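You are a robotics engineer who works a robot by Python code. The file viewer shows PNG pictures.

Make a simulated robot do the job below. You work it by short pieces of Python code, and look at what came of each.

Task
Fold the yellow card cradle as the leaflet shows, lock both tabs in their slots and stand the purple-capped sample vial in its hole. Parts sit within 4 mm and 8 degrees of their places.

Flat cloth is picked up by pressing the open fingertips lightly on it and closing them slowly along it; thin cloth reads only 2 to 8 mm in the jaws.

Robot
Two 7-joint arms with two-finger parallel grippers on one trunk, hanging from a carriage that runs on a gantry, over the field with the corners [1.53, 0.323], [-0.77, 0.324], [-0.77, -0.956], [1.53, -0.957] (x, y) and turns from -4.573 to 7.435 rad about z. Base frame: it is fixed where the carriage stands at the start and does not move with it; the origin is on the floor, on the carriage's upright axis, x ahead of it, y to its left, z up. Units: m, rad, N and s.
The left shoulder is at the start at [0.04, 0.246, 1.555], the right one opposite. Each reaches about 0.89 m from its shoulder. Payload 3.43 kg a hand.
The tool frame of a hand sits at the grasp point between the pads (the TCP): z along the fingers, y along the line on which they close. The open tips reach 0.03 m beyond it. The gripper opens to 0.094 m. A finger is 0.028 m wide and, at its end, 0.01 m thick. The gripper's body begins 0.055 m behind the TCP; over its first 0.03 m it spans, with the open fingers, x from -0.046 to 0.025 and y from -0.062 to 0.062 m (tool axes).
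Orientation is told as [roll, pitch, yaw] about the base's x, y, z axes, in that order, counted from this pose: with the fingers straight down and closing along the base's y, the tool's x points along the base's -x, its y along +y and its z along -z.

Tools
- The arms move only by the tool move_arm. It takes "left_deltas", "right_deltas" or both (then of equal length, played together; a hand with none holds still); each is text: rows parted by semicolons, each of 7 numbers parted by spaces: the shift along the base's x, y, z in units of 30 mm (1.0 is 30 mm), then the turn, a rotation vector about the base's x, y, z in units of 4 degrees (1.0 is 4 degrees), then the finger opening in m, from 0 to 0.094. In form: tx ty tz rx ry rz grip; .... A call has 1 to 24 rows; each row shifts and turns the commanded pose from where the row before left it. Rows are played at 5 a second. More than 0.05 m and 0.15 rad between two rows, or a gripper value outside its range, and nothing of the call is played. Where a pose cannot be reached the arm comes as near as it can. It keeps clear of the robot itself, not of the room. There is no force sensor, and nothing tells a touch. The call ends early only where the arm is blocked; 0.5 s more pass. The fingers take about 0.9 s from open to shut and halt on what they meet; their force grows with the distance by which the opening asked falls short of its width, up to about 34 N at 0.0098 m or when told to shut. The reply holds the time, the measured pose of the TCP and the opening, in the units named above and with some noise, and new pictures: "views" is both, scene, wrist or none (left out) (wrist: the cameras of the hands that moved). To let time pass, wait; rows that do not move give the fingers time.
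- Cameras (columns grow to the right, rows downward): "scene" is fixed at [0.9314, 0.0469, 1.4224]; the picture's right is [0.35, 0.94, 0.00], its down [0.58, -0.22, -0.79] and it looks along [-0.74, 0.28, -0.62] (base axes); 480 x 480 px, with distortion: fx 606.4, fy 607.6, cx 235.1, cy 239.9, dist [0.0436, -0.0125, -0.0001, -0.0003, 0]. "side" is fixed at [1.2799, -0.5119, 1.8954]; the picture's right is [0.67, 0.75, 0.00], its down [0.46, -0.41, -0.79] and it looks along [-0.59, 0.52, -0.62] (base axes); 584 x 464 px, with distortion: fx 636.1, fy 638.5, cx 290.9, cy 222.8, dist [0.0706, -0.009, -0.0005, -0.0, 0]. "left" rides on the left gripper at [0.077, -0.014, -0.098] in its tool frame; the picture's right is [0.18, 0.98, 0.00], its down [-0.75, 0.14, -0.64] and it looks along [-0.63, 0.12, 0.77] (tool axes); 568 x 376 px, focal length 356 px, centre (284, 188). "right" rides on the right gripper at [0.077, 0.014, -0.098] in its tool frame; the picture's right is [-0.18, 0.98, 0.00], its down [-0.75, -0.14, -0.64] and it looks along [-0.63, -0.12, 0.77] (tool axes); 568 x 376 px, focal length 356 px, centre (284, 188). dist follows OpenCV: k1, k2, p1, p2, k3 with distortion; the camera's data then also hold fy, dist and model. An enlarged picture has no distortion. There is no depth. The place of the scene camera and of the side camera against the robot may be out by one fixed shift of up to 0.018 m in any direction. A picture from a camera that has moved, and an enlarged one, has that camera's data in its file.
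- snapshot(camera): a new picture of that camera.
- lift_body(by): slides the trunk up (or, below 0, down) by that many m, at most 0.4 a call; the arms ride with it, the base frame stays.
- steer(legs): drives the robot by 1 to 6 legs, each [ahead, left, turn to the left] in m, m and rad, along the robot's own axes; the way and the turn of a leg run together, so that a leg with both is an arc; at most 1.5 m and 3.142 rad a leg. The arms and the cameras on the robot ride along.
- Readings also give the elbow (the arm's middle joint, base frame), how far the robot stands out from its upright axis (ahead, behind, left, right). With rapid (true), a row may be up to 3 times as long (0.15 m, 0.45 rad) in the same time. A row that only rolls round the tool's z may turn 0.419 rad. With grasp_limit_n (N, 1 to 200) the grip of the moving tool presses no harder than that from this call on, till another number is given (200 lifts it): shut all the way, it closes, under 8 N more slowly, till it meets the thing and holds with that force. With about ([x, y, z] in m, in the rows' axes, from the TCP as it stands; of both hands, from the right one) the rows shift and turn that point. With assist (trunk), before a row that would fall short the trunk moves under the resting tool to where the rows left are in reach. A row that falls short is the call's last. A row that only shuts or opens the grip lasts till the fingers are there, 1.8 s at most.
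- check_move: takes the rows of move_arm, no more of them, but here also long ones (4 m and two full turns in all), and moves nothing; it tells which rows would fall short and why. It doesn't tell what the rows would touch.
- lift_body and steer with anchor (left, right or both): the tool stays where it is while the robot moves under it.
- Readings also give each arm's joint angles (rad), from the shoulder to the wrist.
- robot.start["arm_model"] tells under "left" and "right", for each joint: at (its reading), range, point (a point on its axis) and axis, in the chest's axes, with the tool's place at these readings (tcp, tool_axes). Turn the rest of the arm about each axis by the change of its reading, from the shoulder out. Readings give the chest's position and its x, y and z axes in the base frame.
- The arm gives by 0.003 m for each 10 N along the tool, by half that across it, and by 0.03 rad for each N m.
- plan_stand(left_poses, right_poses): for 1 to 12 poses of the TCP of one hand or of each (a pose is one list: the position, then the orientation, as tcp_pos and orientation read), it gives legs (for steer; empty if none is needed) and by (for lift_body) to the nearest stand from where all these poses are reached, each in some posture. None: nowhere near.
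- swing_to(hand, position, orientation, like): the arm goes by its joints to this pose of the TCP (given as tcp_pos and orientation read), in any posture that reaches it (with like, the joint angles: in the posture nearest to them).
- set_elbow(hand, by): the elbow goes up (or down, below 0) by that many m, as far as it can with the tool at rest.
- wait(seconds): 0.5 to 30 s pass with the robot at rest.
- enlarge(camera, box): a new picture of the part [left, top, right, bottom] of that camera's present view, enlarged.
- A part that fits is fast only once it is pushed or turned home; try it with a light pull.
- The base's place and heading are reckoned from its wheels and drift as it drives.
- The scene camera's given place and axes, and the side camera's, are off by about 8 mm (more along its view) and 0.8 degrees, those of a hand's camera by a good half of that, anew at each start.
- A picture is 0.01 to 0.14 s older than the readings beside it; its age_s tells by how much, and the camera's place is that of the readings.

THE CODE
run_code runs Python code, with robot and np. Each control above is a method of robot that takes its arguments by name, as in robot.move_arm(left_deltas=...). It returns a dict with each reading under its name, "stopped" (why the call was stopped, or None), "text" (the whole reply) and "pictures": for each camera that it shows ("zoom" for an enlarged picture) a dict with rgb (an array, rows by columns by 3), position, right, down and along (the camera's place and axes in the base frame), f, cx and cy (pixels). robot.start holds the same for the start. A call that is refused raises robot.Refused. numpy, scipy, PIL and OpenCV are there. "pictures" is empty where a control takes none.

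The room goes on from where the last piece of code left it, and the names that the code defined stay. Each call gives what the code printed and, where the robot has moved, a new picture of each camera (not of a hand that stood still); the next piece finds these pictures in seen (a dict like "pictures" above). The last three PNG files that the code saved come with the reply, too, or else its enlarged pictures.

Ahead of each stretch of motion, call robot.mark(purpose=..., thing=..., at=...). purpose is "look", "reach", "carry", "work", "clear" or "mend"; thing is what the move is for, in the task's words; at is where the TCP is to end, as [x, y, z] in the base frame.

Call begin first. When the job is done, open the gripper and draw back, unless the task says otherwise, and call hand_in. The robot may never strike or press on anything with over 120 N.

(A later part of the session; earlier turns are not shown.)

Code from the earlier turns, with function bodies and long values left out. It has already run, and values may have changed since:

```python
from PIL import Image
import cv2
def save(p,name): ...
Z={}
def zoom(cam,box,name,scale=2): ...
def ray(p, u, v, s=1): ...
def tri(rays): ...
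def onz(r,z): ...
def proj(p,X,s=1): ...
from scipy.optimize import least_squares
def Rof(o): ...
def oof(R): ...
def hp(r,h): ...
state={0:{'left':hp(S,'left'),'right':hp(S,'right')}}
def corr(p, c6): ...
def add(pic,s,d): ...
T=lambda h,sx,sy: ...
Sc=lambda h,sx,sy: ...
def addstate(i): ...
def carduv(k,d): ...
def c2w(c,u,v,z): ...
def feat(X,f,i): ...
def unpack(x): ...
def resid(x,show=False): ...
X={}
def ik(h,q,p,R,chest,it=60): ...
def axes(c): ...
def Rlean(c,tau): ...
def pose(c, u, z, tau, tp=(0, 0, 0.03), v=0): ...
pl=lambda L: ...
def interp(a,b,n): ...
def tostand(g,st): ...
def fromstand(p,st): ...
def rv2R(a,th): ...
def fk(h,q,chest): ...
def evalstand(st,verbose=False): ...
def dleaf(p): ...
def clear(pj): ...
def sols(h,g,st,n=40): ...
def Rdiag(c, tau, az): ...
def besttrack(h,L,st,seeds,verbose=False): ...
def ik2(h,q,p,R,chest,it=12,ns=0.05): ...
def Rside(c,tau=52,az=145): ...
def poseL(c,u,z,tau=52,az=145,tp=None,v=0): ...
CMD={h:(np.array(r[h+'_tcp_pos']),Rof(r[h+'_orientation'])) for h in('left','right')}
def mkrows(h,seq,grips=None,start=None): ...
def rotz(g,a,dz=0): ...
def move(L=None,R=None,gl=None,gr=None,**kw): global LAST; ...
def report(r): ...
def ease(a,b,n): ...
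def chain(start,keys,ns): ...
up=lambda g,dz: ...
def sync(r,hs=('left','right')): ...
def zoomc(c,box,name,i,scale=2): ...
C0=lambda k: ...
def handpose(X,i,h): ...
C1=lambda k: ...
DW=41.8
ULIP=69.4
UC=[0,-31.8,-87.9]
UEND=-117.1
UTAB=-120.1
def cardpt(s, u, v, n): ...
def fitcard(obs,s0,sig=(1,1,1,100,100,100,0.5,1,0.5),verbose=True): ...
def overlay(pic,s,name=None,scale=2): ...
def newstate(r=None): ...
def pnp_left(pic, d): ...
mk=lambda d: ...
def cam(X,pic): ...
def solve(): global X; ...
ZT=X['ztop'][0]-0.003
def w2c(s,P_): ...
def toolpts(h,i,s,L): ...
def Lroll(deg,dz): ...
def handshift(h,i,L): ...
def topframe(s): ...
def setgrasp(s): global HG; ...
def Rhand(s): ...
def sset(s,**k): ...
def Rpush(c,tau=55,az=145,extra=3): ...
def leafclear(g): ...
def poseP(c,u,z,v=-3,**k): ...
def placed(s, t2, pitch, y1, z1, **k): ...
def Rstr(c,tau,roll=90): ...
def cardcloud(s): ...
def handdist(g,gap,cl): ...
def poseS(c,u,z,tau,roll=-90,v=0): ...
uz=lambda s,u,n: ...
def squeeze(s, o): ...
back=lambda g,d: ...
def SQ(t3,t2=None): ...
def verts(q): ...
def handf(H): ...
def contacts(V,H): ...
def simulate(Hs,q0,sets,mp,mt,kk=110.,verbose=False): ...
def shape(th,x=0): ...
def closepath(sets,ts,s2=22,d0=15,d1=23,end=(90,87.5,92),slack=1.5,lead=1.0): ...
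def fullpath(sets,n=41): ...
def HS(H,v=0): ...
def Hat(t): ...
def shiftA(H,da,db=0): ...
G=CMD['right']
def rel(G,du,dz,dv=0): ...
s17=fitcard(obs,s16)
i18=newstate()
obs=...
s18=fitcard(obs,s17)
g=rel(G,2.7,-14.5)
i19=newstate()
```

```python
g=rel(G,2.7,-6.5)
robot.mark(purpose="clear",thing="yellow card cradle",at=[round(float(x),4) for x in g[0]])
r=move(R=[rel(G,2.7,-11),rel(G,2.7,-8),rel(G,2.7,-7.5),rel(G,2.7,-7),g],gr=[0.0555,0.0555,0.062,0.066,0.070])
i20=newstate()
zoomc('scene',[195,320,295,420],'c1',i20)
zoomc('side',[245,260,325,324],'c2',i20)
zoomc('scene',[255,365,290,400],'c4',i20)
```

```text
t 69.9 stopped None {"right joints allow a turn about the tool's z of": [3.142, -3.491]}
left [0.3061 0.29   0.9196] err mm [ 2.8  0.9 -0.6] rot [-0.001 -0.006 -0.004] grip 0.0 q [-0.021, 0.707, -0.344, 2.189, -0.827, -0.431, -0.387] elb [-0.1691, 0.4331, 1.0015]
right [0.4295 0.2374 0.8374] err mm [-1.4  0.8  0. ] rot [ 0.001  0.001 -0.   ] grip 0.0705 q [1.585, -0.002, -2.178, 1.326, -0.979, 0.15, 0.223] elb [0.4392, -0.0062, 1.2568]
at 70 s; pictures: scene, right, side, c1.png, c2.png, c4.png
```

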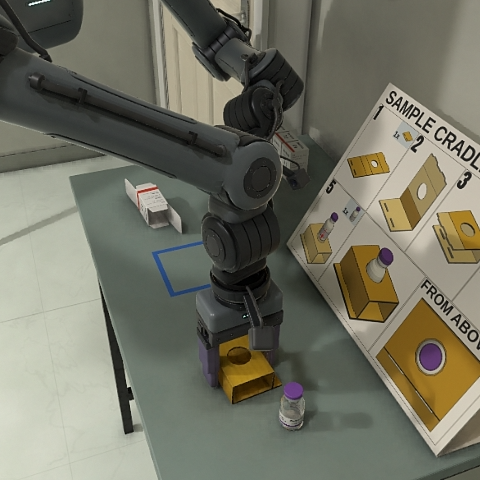

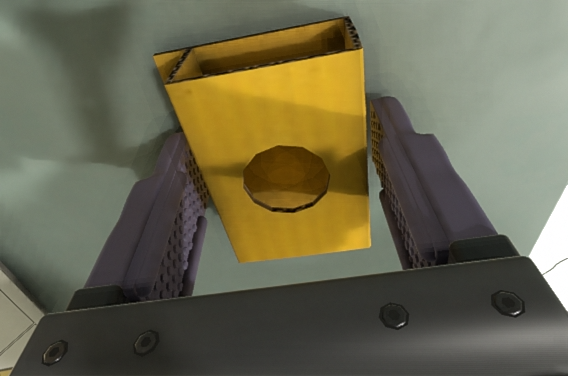

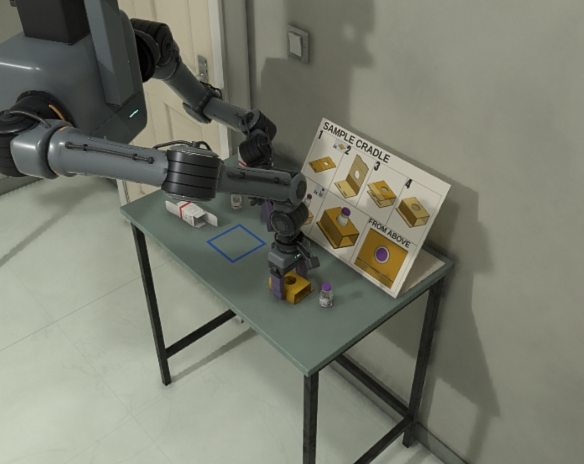

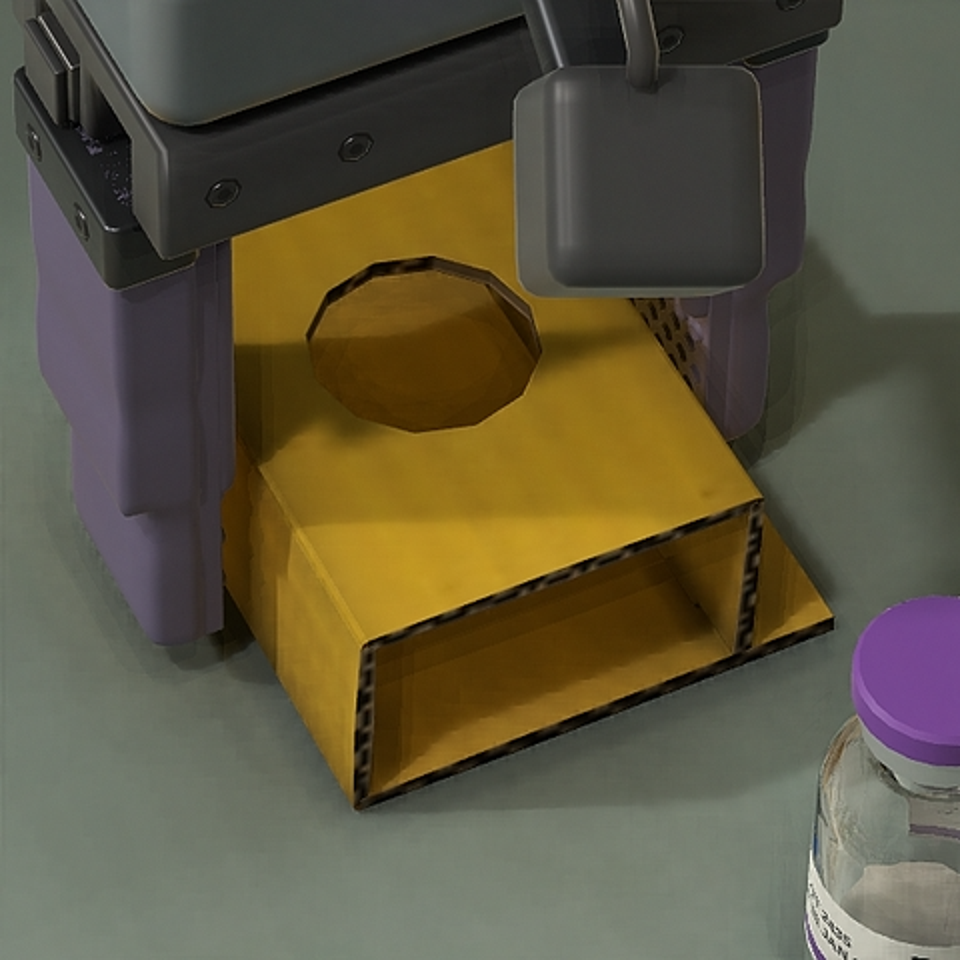

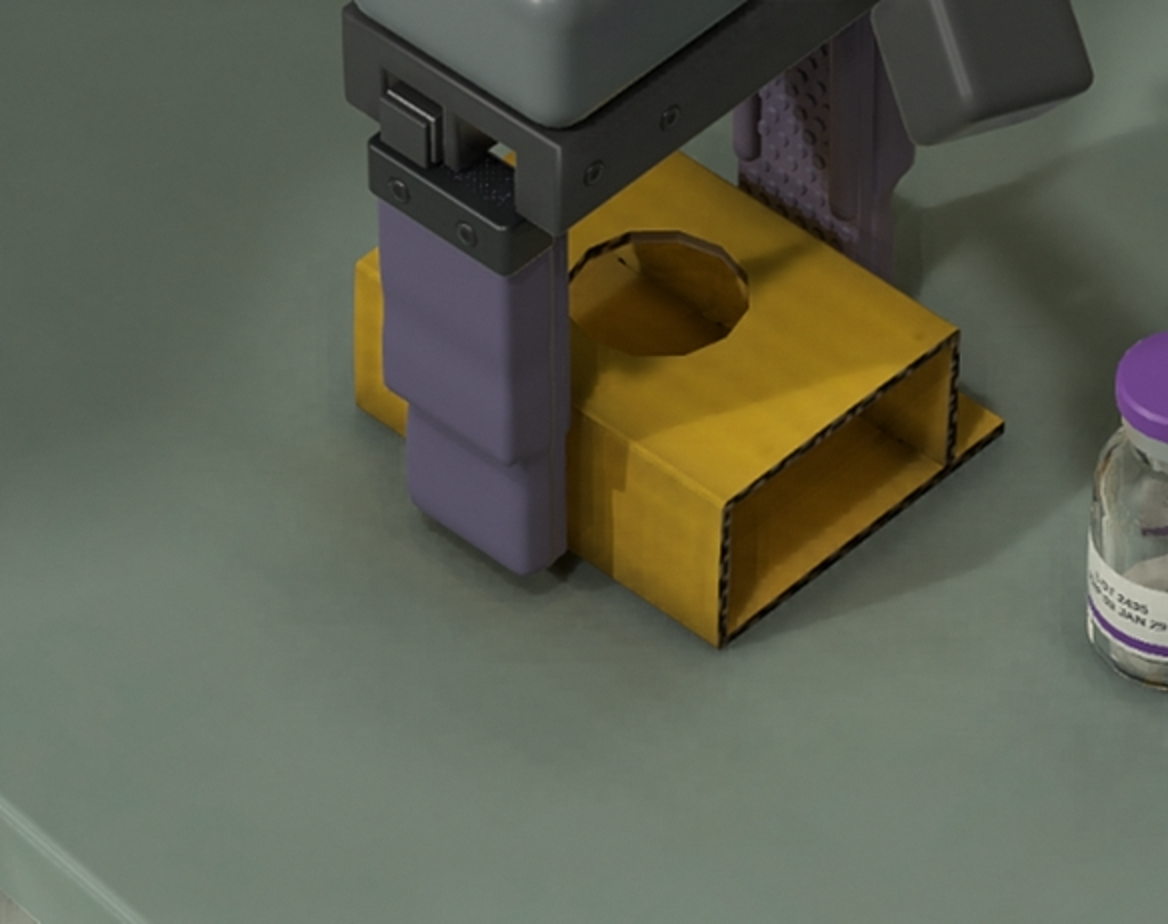

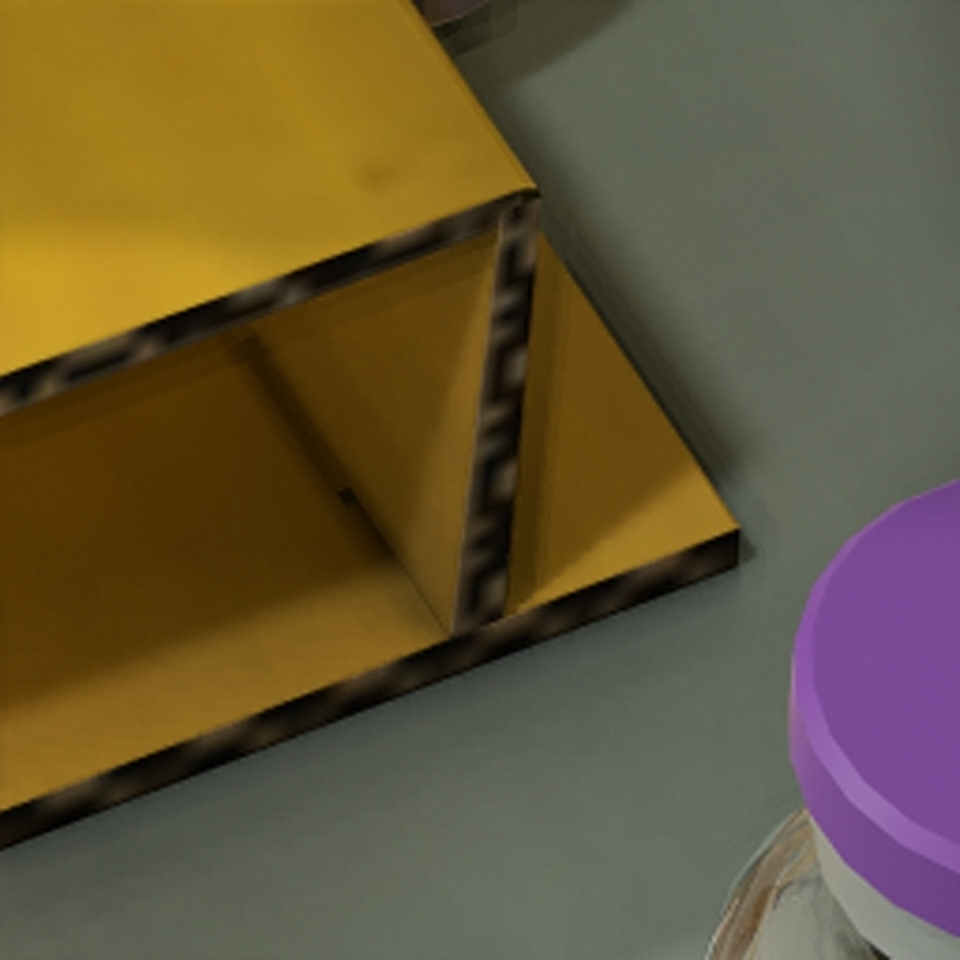

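```python
zoomc('scene',[262,376,322,436],'v1',i20)
zoomc('side',[303,276,349,312],'v2',i20)
print(X['cap'])
```

```text
[0.5223 0.2695 0.8585]
at 70 s; pictures: v1.png, v2.png
```

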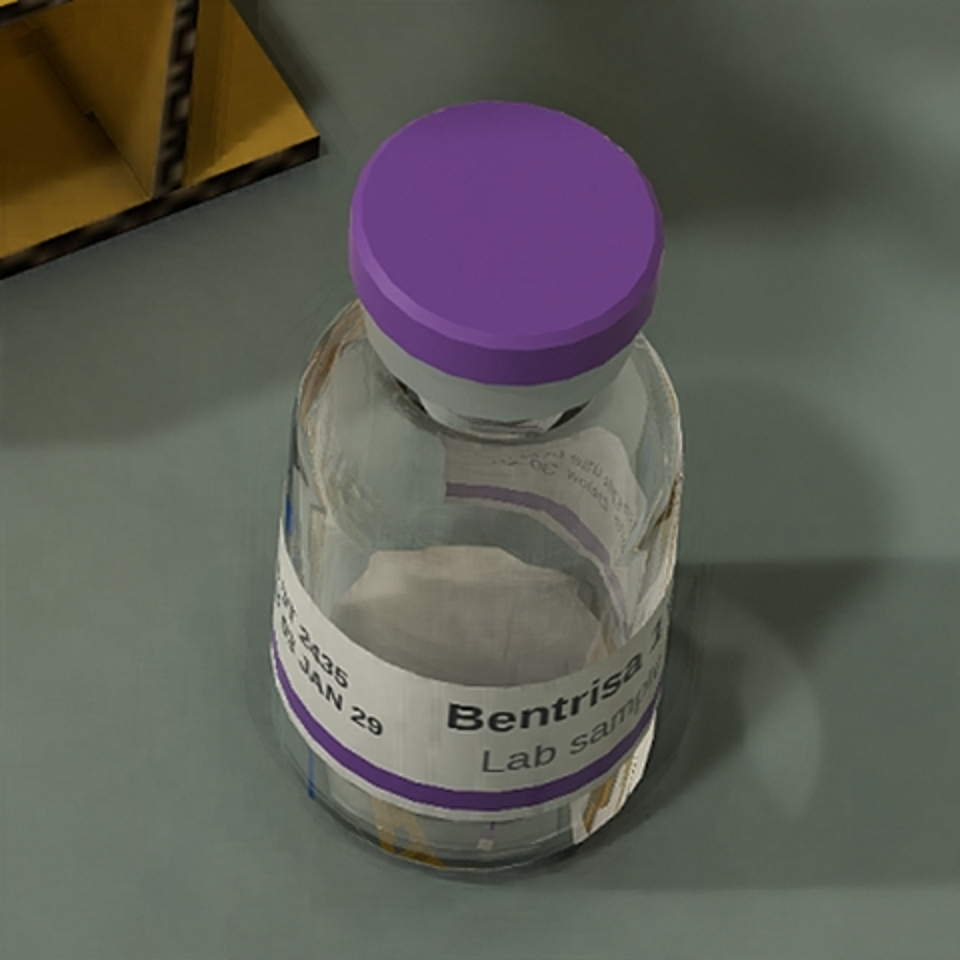

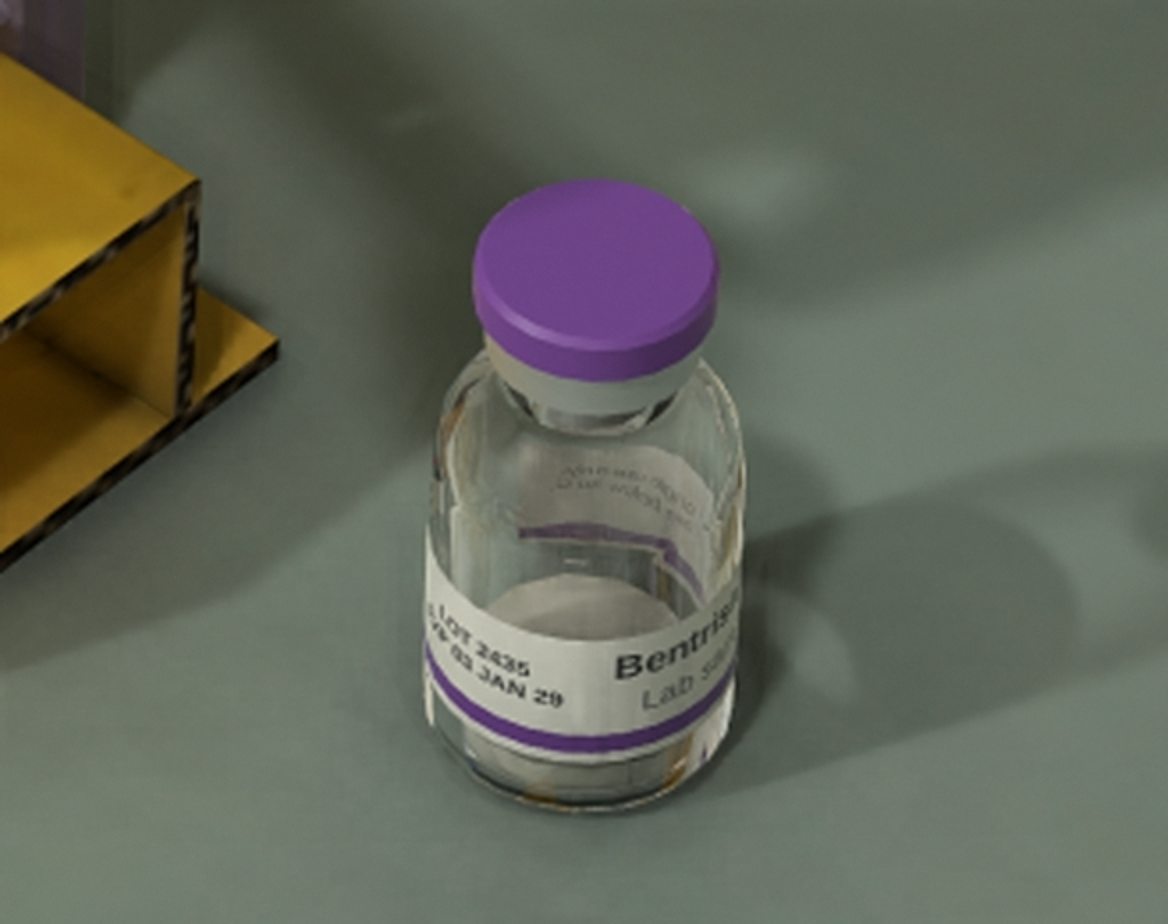

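```python
C1,C2=cam(X,'v1'),cam(X,'v2')
top,e=tri([ray(C1,507,217,2),ray(C2,596,258,2)]);print('cap top',top,e)
def axd(C,u,v,P=top):
    o,d=ray(C,u,v,2);n=np.cross(d,[0,0,1.]);n/=np.linalg.norm(n)
    t=((P-o)[:2]@d[:2])/(d[:2]@d[:2]);return round((o-P)@n*1e3,2),round((o[2]+t*d[2]-ZT)*1e3,1)
print('cap',axd(C1,350,230),axd(C1,663,235),axd(C2,473,275),axd(C2,719,275))
print('body',axd(C1,278,560),axd(C1,672,580),axd(C1,293,430),axd(C1,683,450),axd(C2,425,580),axd(C2,741,580),axd(C2,432,440),axd(C2,745,450))
def ring(C,P,rad,z): return np.array([proj(C,[P[0]+rad*np.cos(a),P[1]+rad*np.sin(a),z],2) for a in np.linspace(0,2*np.pi,49)])
def drawrings(pic,L,name):
    C=cam(X,pic);im=np.array(Image.fromarray(np.asarray(Z[pic]['rgb']).astype(np.uint8)).resize((Z[pic]['rgb'].shape[1]*2,Z[pic]['rgb'].shape[0]*2),Image.BICUBIC))
    for P,rad,z in L: cv2.polylines(im,[np.round(ring(C,P,rad,z)*16).astype(np.int32)],False,(0,255,255),1,cv2.LINE_AA,4)
    Image.fromarray(im).save(name+'.png')
L=[(top,.0112,top[2]-.001),(top,.0112,top[2]-.005),(top,.01,top[2]-.011),(top,.0147,ZT+.040),(top,.0147,ZT+.002)]
drawrings('v1',L,'v1o');drawrings('v2',L,'v2o')
# hole corners (top face) in scene and side
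h1=[(306,339),(325,290),(370,262),(430,256),(487,270),(528,305),(542,350),(523,398),(479,427),(419,432),(361,415),(319,382)]
h2=[(594,245),(637,231),(683,233),(724,251),(747,278),(748,309),(723,338),(684,355),(637,354)]
for zt in(0.8345,0.8350):
    for pic,h in(('c1',h1),('c2',h2)):
        P=np.array([onz(ray(cam(X,pic),u,v,2),zt)[:2] for u,v in h])
        s=least_squares(lambda a:np.linalg.norm(P-a[:2],axis=1)-a[2],[.43,.237,.015],x_scale=1e-3);print(zt,pic,np.round(s.x*1e3,2),np.round(s.fun*1e3,1))
print(cardpt(s18,-60,0,-1))
```

```text
cap top [0.5229 0.2691 0.8598] [np.float64(6.280738279753182e-05), np.float64(6.280738279764694e-05)]
cap (np.float64(-11.14), np.float64(56.9)) (np.float64(11.25), np.float64(60.5)) (np.float64(-11.27), np.float64(57.4)) (np.float64(11.31), np.float64(58.9))
body (np.float64(-14.57), np.float64(18.4)) (np.float64(14.65), np.float64(21.8)) (np.float64(-14.17), np.float64(33.7)) (np.float64(14.38), np.float64(37.0)) (np.float64(-14.72), np.float64(17.8)) (np.float64(14.75), np.float64(19.8)) (np.float64(-14.51), np.float64(36.1)) (np.float64(14.51), np.float64(36.8))
0.8345 c1 [431.41 236.94  15.78] [ 0.   0.5  0.3 -0.2 -0.2 -0.3 -0.1  0.4  0.5 -0.2 -0.6 -0.2]
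0.8345 c2 [431.33 236.63  15.4 ] [ 0.3  0.  -0.2 -0.3  0.1  0.3  0.1  0.2 -0.4]
0.835 c1 [431.83 236.78  15.76] [ 0.   0.5  0.3 -0.2 -0.2 -0.3 -0.1  0.4  0.5 -0.2 -0.6 -0.2]
0.835 c2 [431.72 236.28  15.4 ] [ 0.3  0.  -0.2 -0.3  0.1  0.3  0.1  0.2 -0.4]
[0.4311 0.2369 0.8347]
at 70 s; pictures: v1o.png, v2o.png
```

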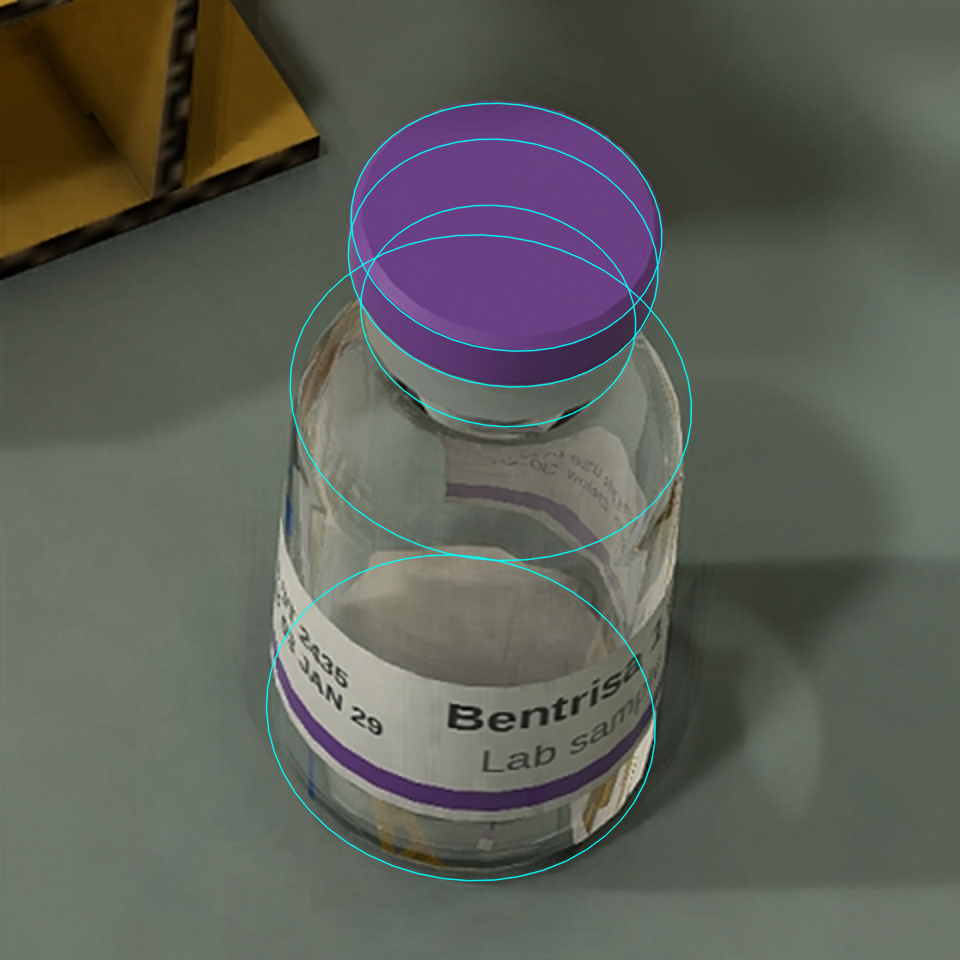

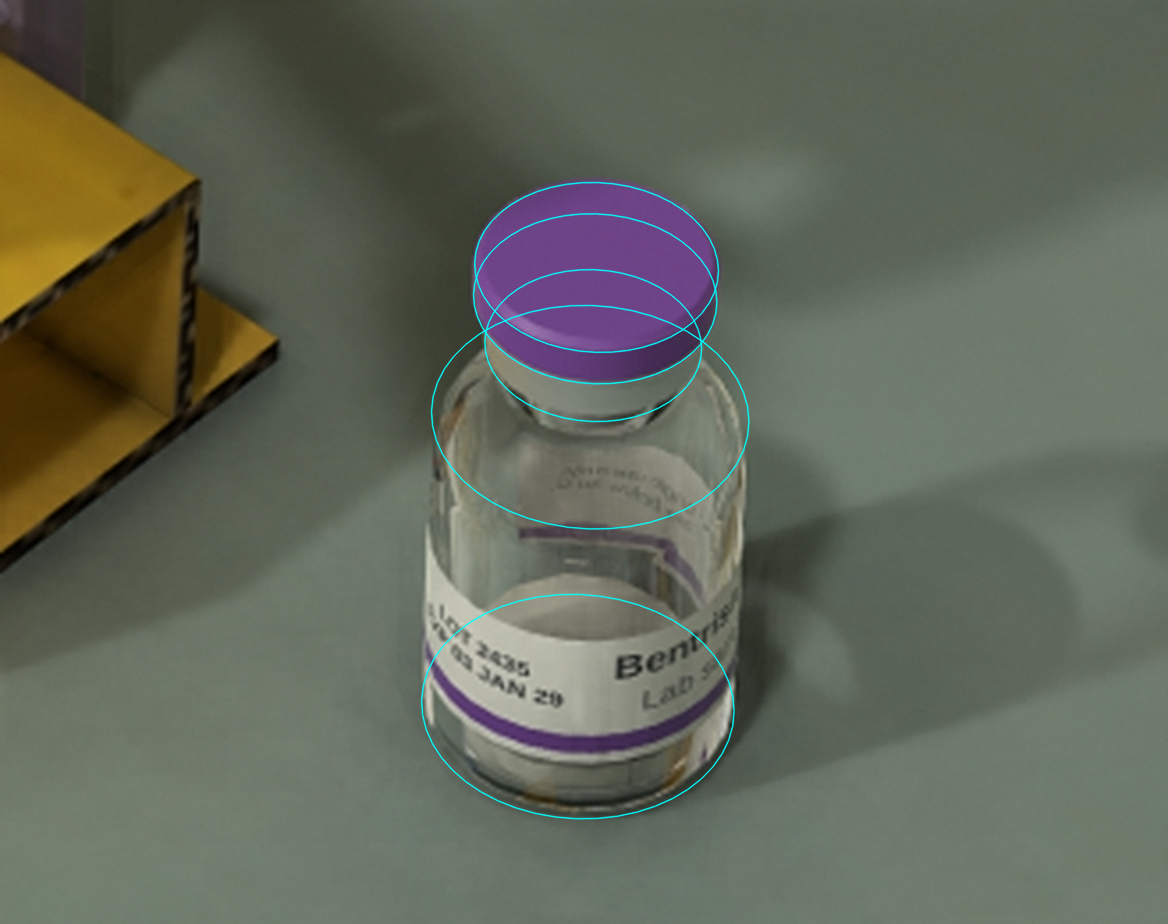

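```python
for pic in('c1','c2'):
    print(pic,[(k,np.round(proj(cam(X,pic),feat(X,Sc('right',1,k),i20),2)).tolist()) for k in(-2,-1,1,2)])
d=handshift('right',i20,[('c1',Sc('right',1,2),(222,193)),('c1',Sc('right',1,1),(356,146)),('c1',Sc('right',1,-1),(670,40)),('c2',Sc('right',1,2),(594,174)),('c2',Sc('right',1,1),(670,117))])
print(handpose(X,i20,'right')[0],state[i20]['right'][0],CMD['right'][0])
```

```text
c1 [(-2, [793.0, -3.0]), (-1, [668.0, 40.0]), (1, [354.0, 149.0]), (2, [222.0, 195.0])]
c2 [(-2, [926.0, -67.0]), (-1, [853.0, -14.0]), (1, [671.0, 119.0]), (2, [595.0, 174.0])]
seen minus read, mm [-0.5704  0.3773 -0.3802] rms 0.9247127144427519
[0.4295 0.2374 0.8374] [0.4295 0.2374 0.8374] [0.4309 0.2366 0.8374]
at 70 s; pictures: none, as the robot has not moved
```

```python
VIAL=top.copy();RV=G[1];p0=CMD['right'][0].copy()
pv=np.array([VIAL[0]+.0015,VIAL[1]-.0009,ZT+.046+.030])
def P_(f,z): return (np.r_[p0[:2]+(pv[:2]-p0[:2])*f,z],RV)
seq=[P_(0,p0[2]+.008),P_(0,p0[2]+.024),P_(.04,p0[2]+.042),P_(.22,p0[2]+.057),P_(.48,p0[2]+.066),P_(.74,p0[2]+.068),P_(.93,p0[2]+.064),P_(1,p0[2]+.054),P_(1,p0[2]+.044),(pv,RV)]
gr=[.07,.07,.07,.064,.056,.048,.044,.044,.044,.044]
ck=robot.check_move(right_deltas=mkrows('right',seq,gr));print(ck['text'][:300])
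```

```text
every row is in reach
at 70 s; pictures: scene, side
```

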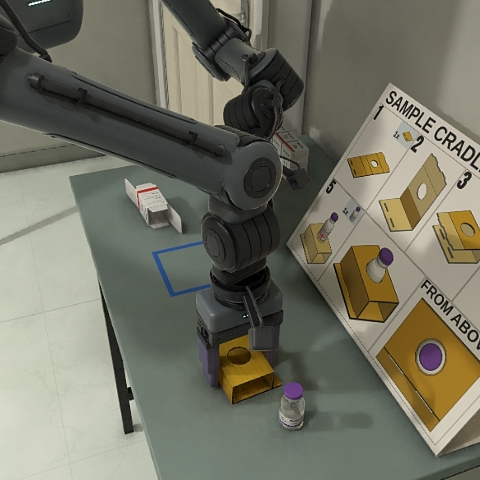

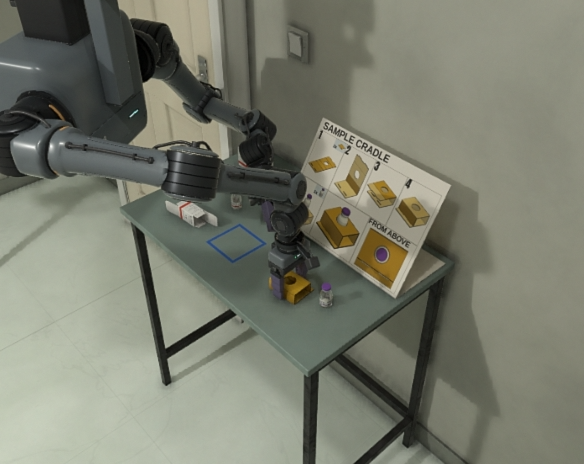

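```python
robot.mark(purpose="reach",thing="purple-capped sample vial",at=[round(float(x),4) for x in pv])
r=move(R=seq,gr=gr)
i21=newstate()
zoomc('scene',[245,345,335,435],'d1',i21)
zoomc('side',[285,255,365,319],'d2',i21)
zoomc('right',[170,50,410,210],'d3',i21)
```

```text
t 72.4 stopped None {"right joints allow a turn about the tool's z of": [3.491, -3.142]}
left [0.3062 0.29   0.9195] err mm [ 2.9  0.9 -0.7] rot [-0.001 -0.006 -0.004] grip 0.0 q [-0.023, 0.705, -0.344, 2.185, -0.824, -0.431, -0.393] elb [-0.171, 0.4327, 1.0023]
right [0.5229 0.2686 0.8767] err mm [-1.5  0.4  1. ] rot [0.    0.    0.004] grip 0.0462 q [1.588, -0.096, -2.215, 0.904, -1.045, 0.396, -0.047] elb [0.4201, 0.0177, 1.2577]
at 72 s; pictures: scene, right, side, d1.png, d2.png, d3.png
```

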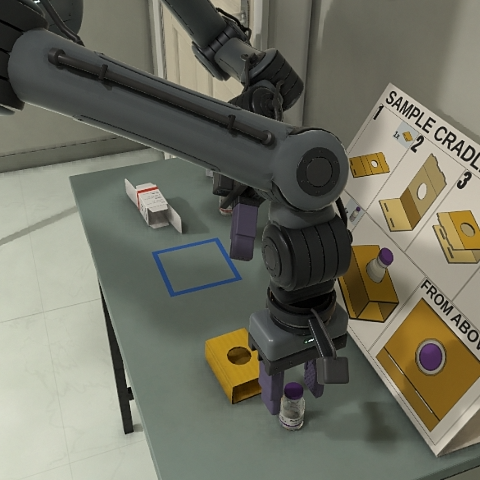

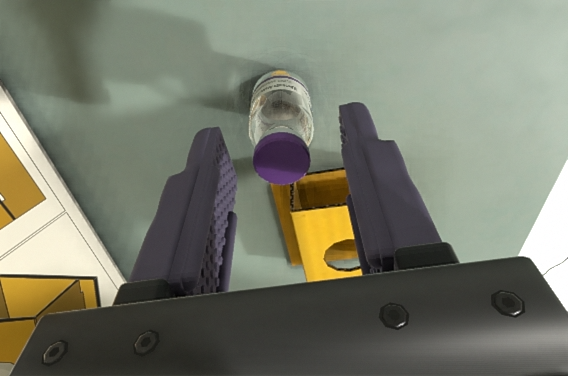

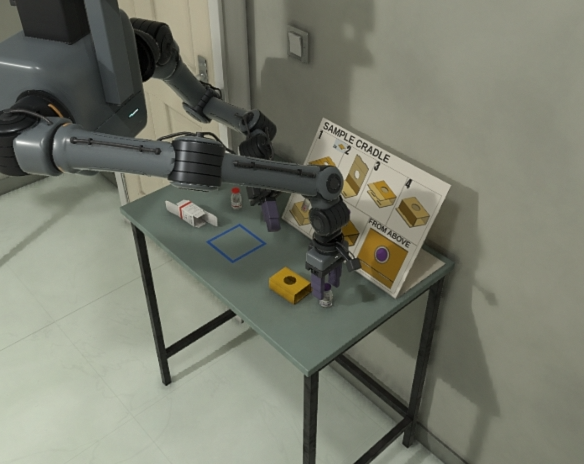

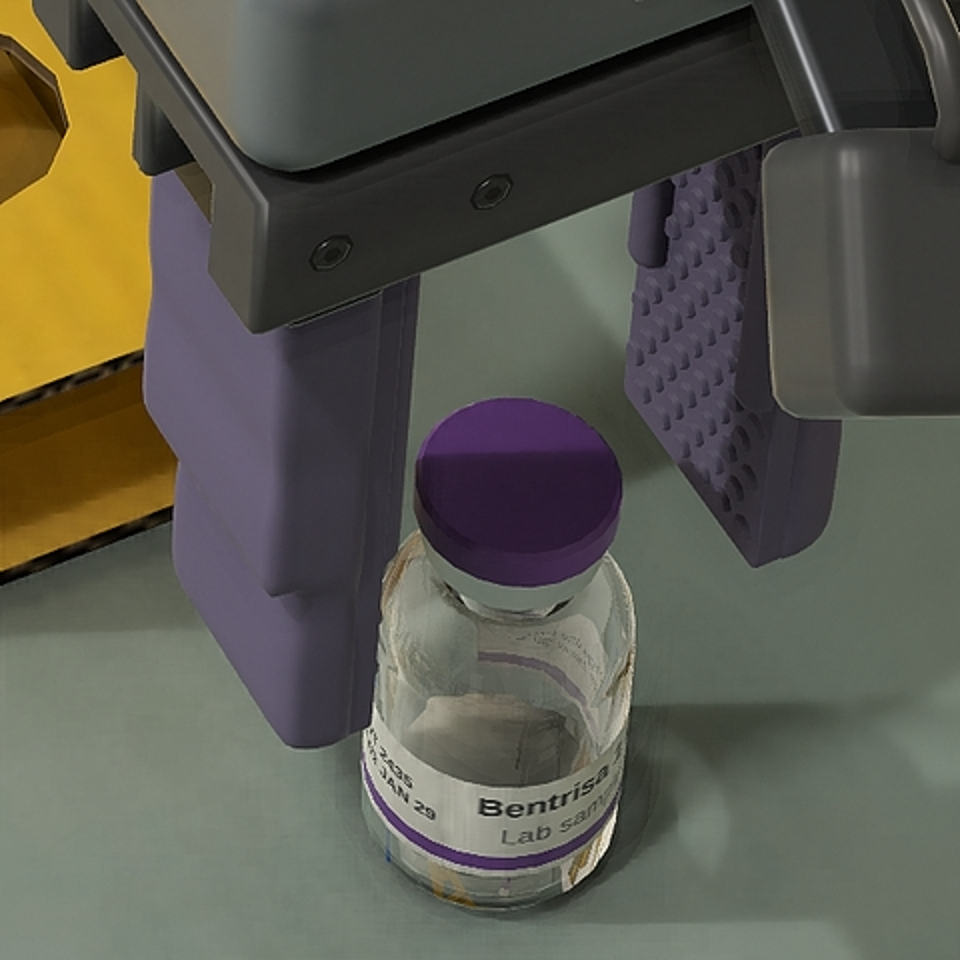

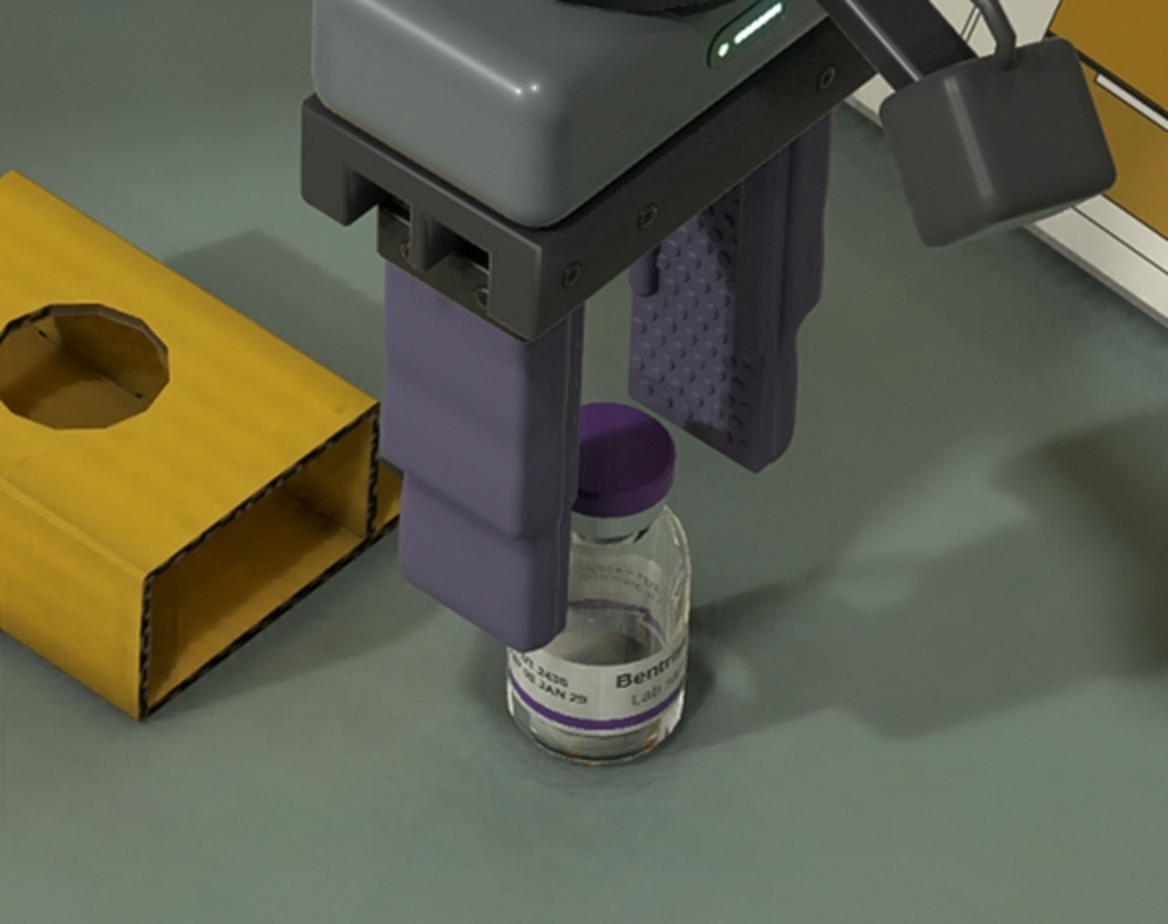

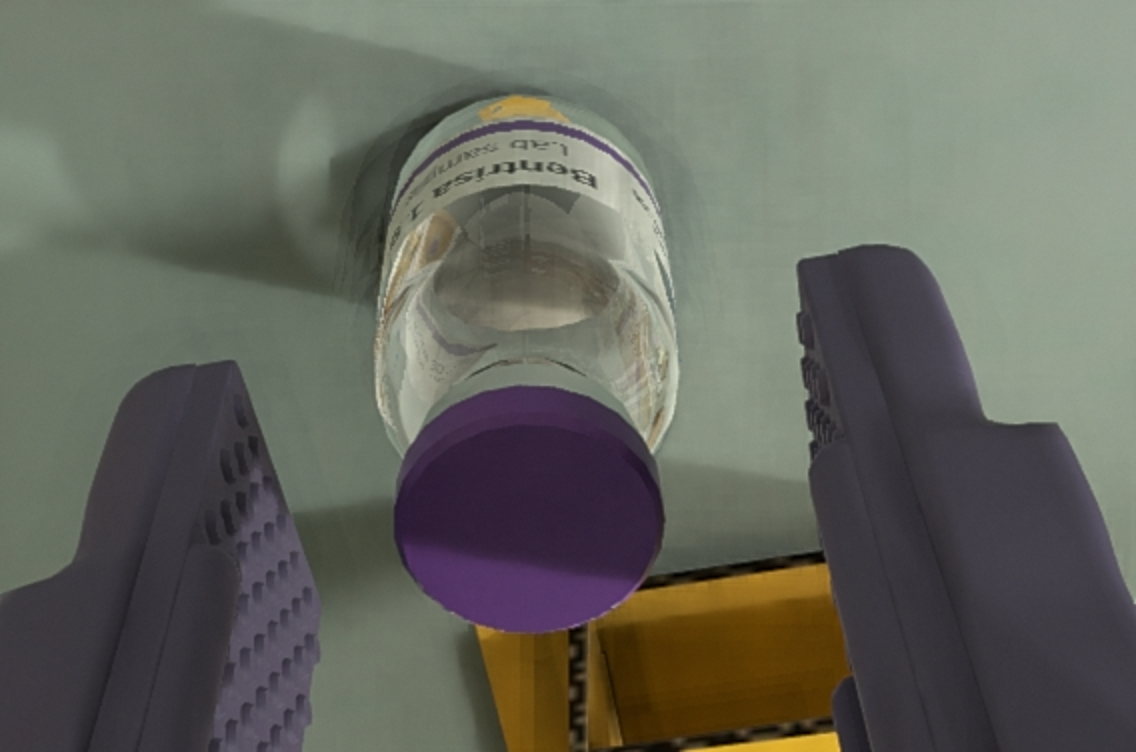

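```python
d=handshift('right',i21,[('d1',Sc('right',1,2),(332,253)),('d1',Sc('right',1,1),(491,190)),('d2',Sc('right',1,2),(572,274)),('d2',Sc('right',1,1),(647,216)),('d2',Sc('right',1,-1),(826,77))])
p,R,g=handpose(X,i21,'right');print('cap in tool',R.T@(VIAL-p-d)*1e3)
q=onz(ray(cam(X,'d3'),530,525,2),VIAL[2]-d[2]);print('cap in tool by wrist cam',R.T@(q-p)*1e3)
zoomc('scene',[195,320,295,420],'e1',i21)
zoomc('side',[255,255,335,319],'e2',i21)
zoomc('right',[250,150,400,300],'e3',i21)
```

```text
seen minus read, mm [-0.681  -0.3828 -0.6922] rms 0.660479255089806
cap in tool [ 0.7173 -0.8424 16.1585]
cap in tool by wrist cam [ 1.5018 -0.8491 16.1585]
at 72 s; pictures: e1.png, e2.png, e3.png
```

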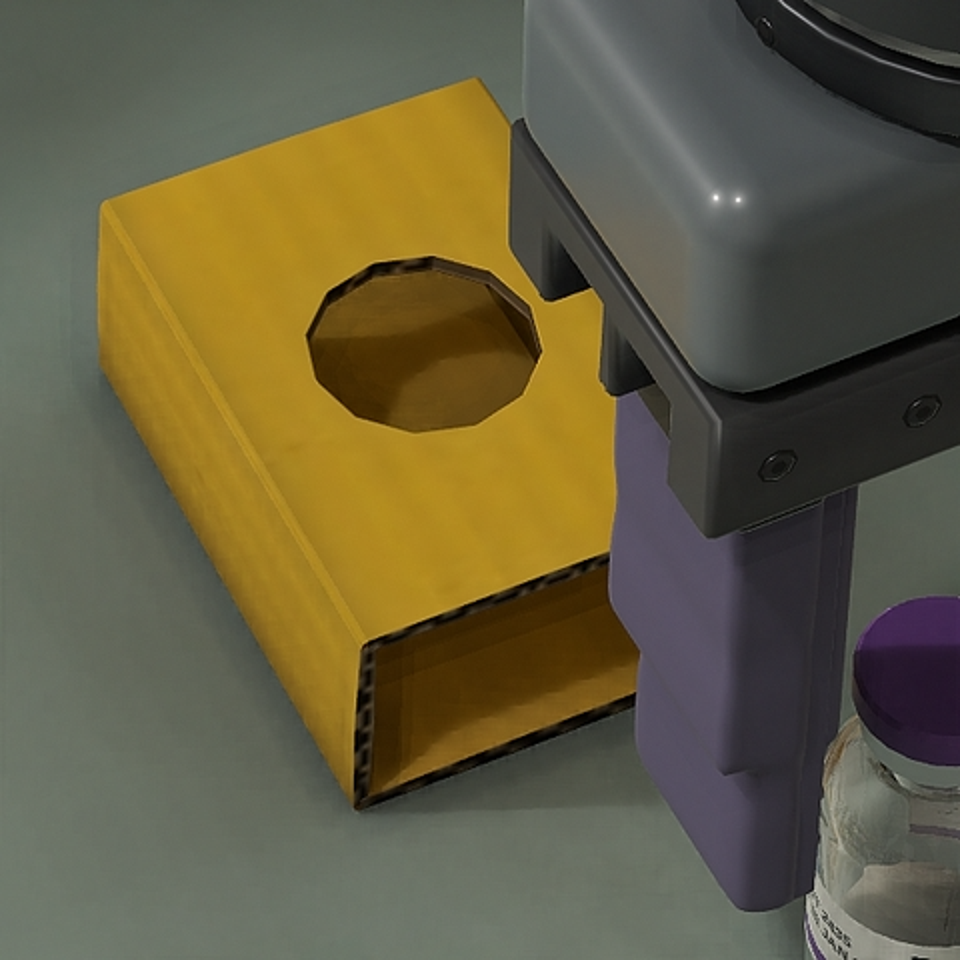

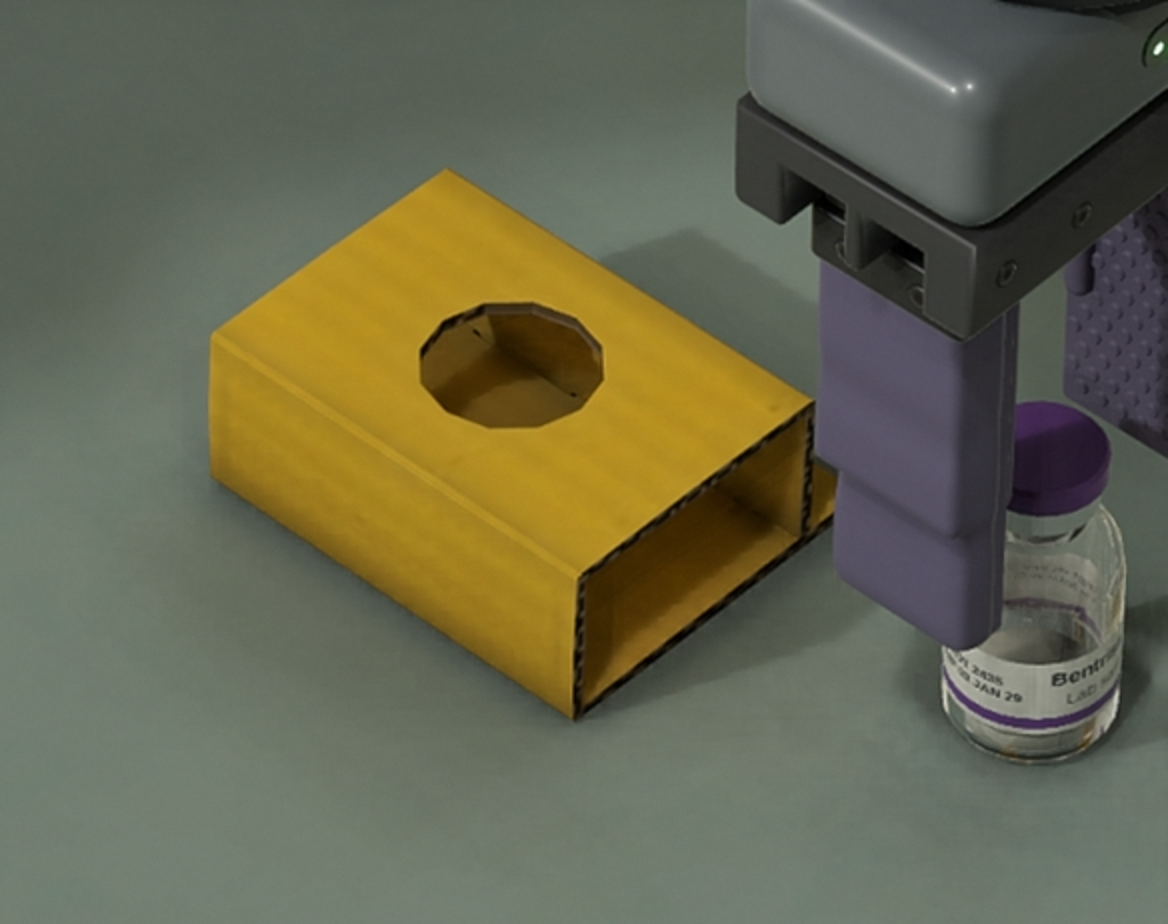

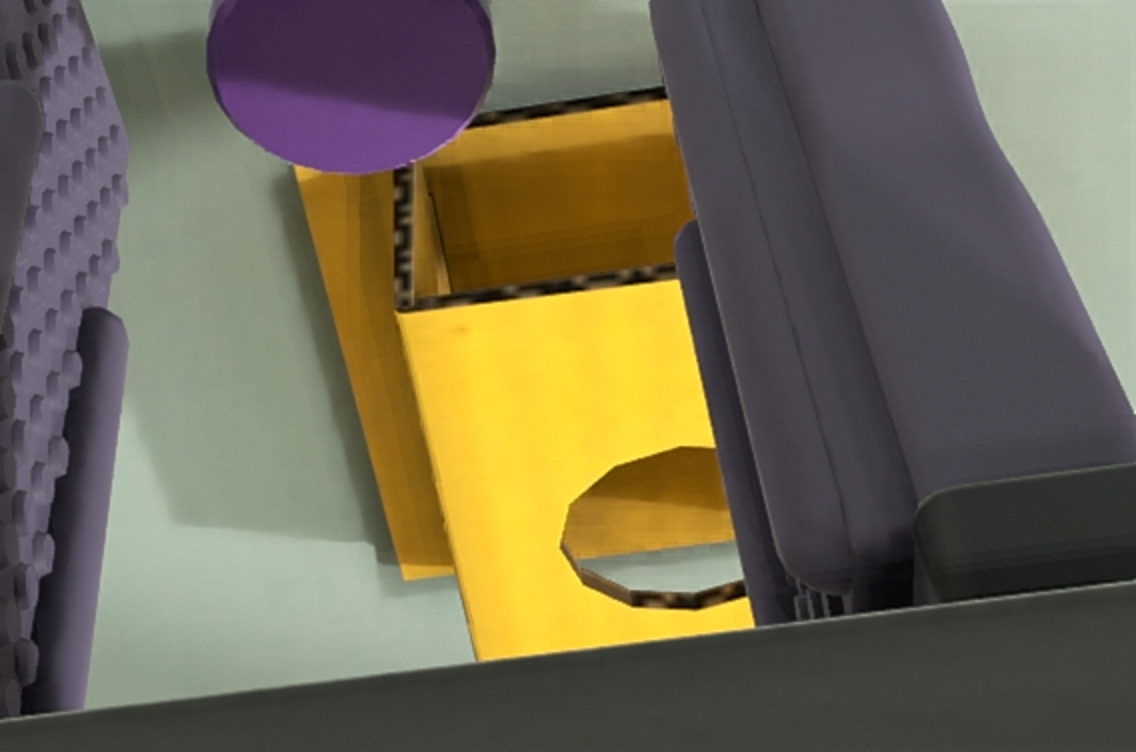

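```python
pv2=pv+np.array([.0004,.0008,0])
robot.mark(purpose="reach",thing="purple-capped sample vial",at=[round(float(x),4) for x in pv2])
r=move(R=[(pv2,RV),(pv2,RV)],gr=[.030,0.0],grasp_limit_n=15)
i22=newstate()
zoomc('scene',[262,376,322,436],'f1',i22)
zoomc('side',[303,276,349,312],'f2',i22)
zoomc('right',[170,50,410,210],'f3',i22)
```

```text
t 74.0 stopped None {"right joints allow a turn about the tool's z of": [3.491, -3.142]}
left [0.3061 0.2901 0.9195] err mm [ 2.8  1.  -0.7] rot [-0.001 -0.006 -0.004] grip 0.0 q [-0.023, 0.705, -0.344, 2.185, -0.824, -0.431, -0.393] elb [-0.171, 0.4327, 1.0023]
right [0.5225 0.2696 0.8765] err mm [-2.3  0.6  0.8] rot [0.    0.    0.004] grip 0.0215 q [1.587, -0.101, -2.218, 0.894, -1.047, 0.401, -0.051] elb [0.4186, 0.0183, 1.2586]
at 74 s; pictures: scene, right, side, f1.png, f2.png, f3.png
```

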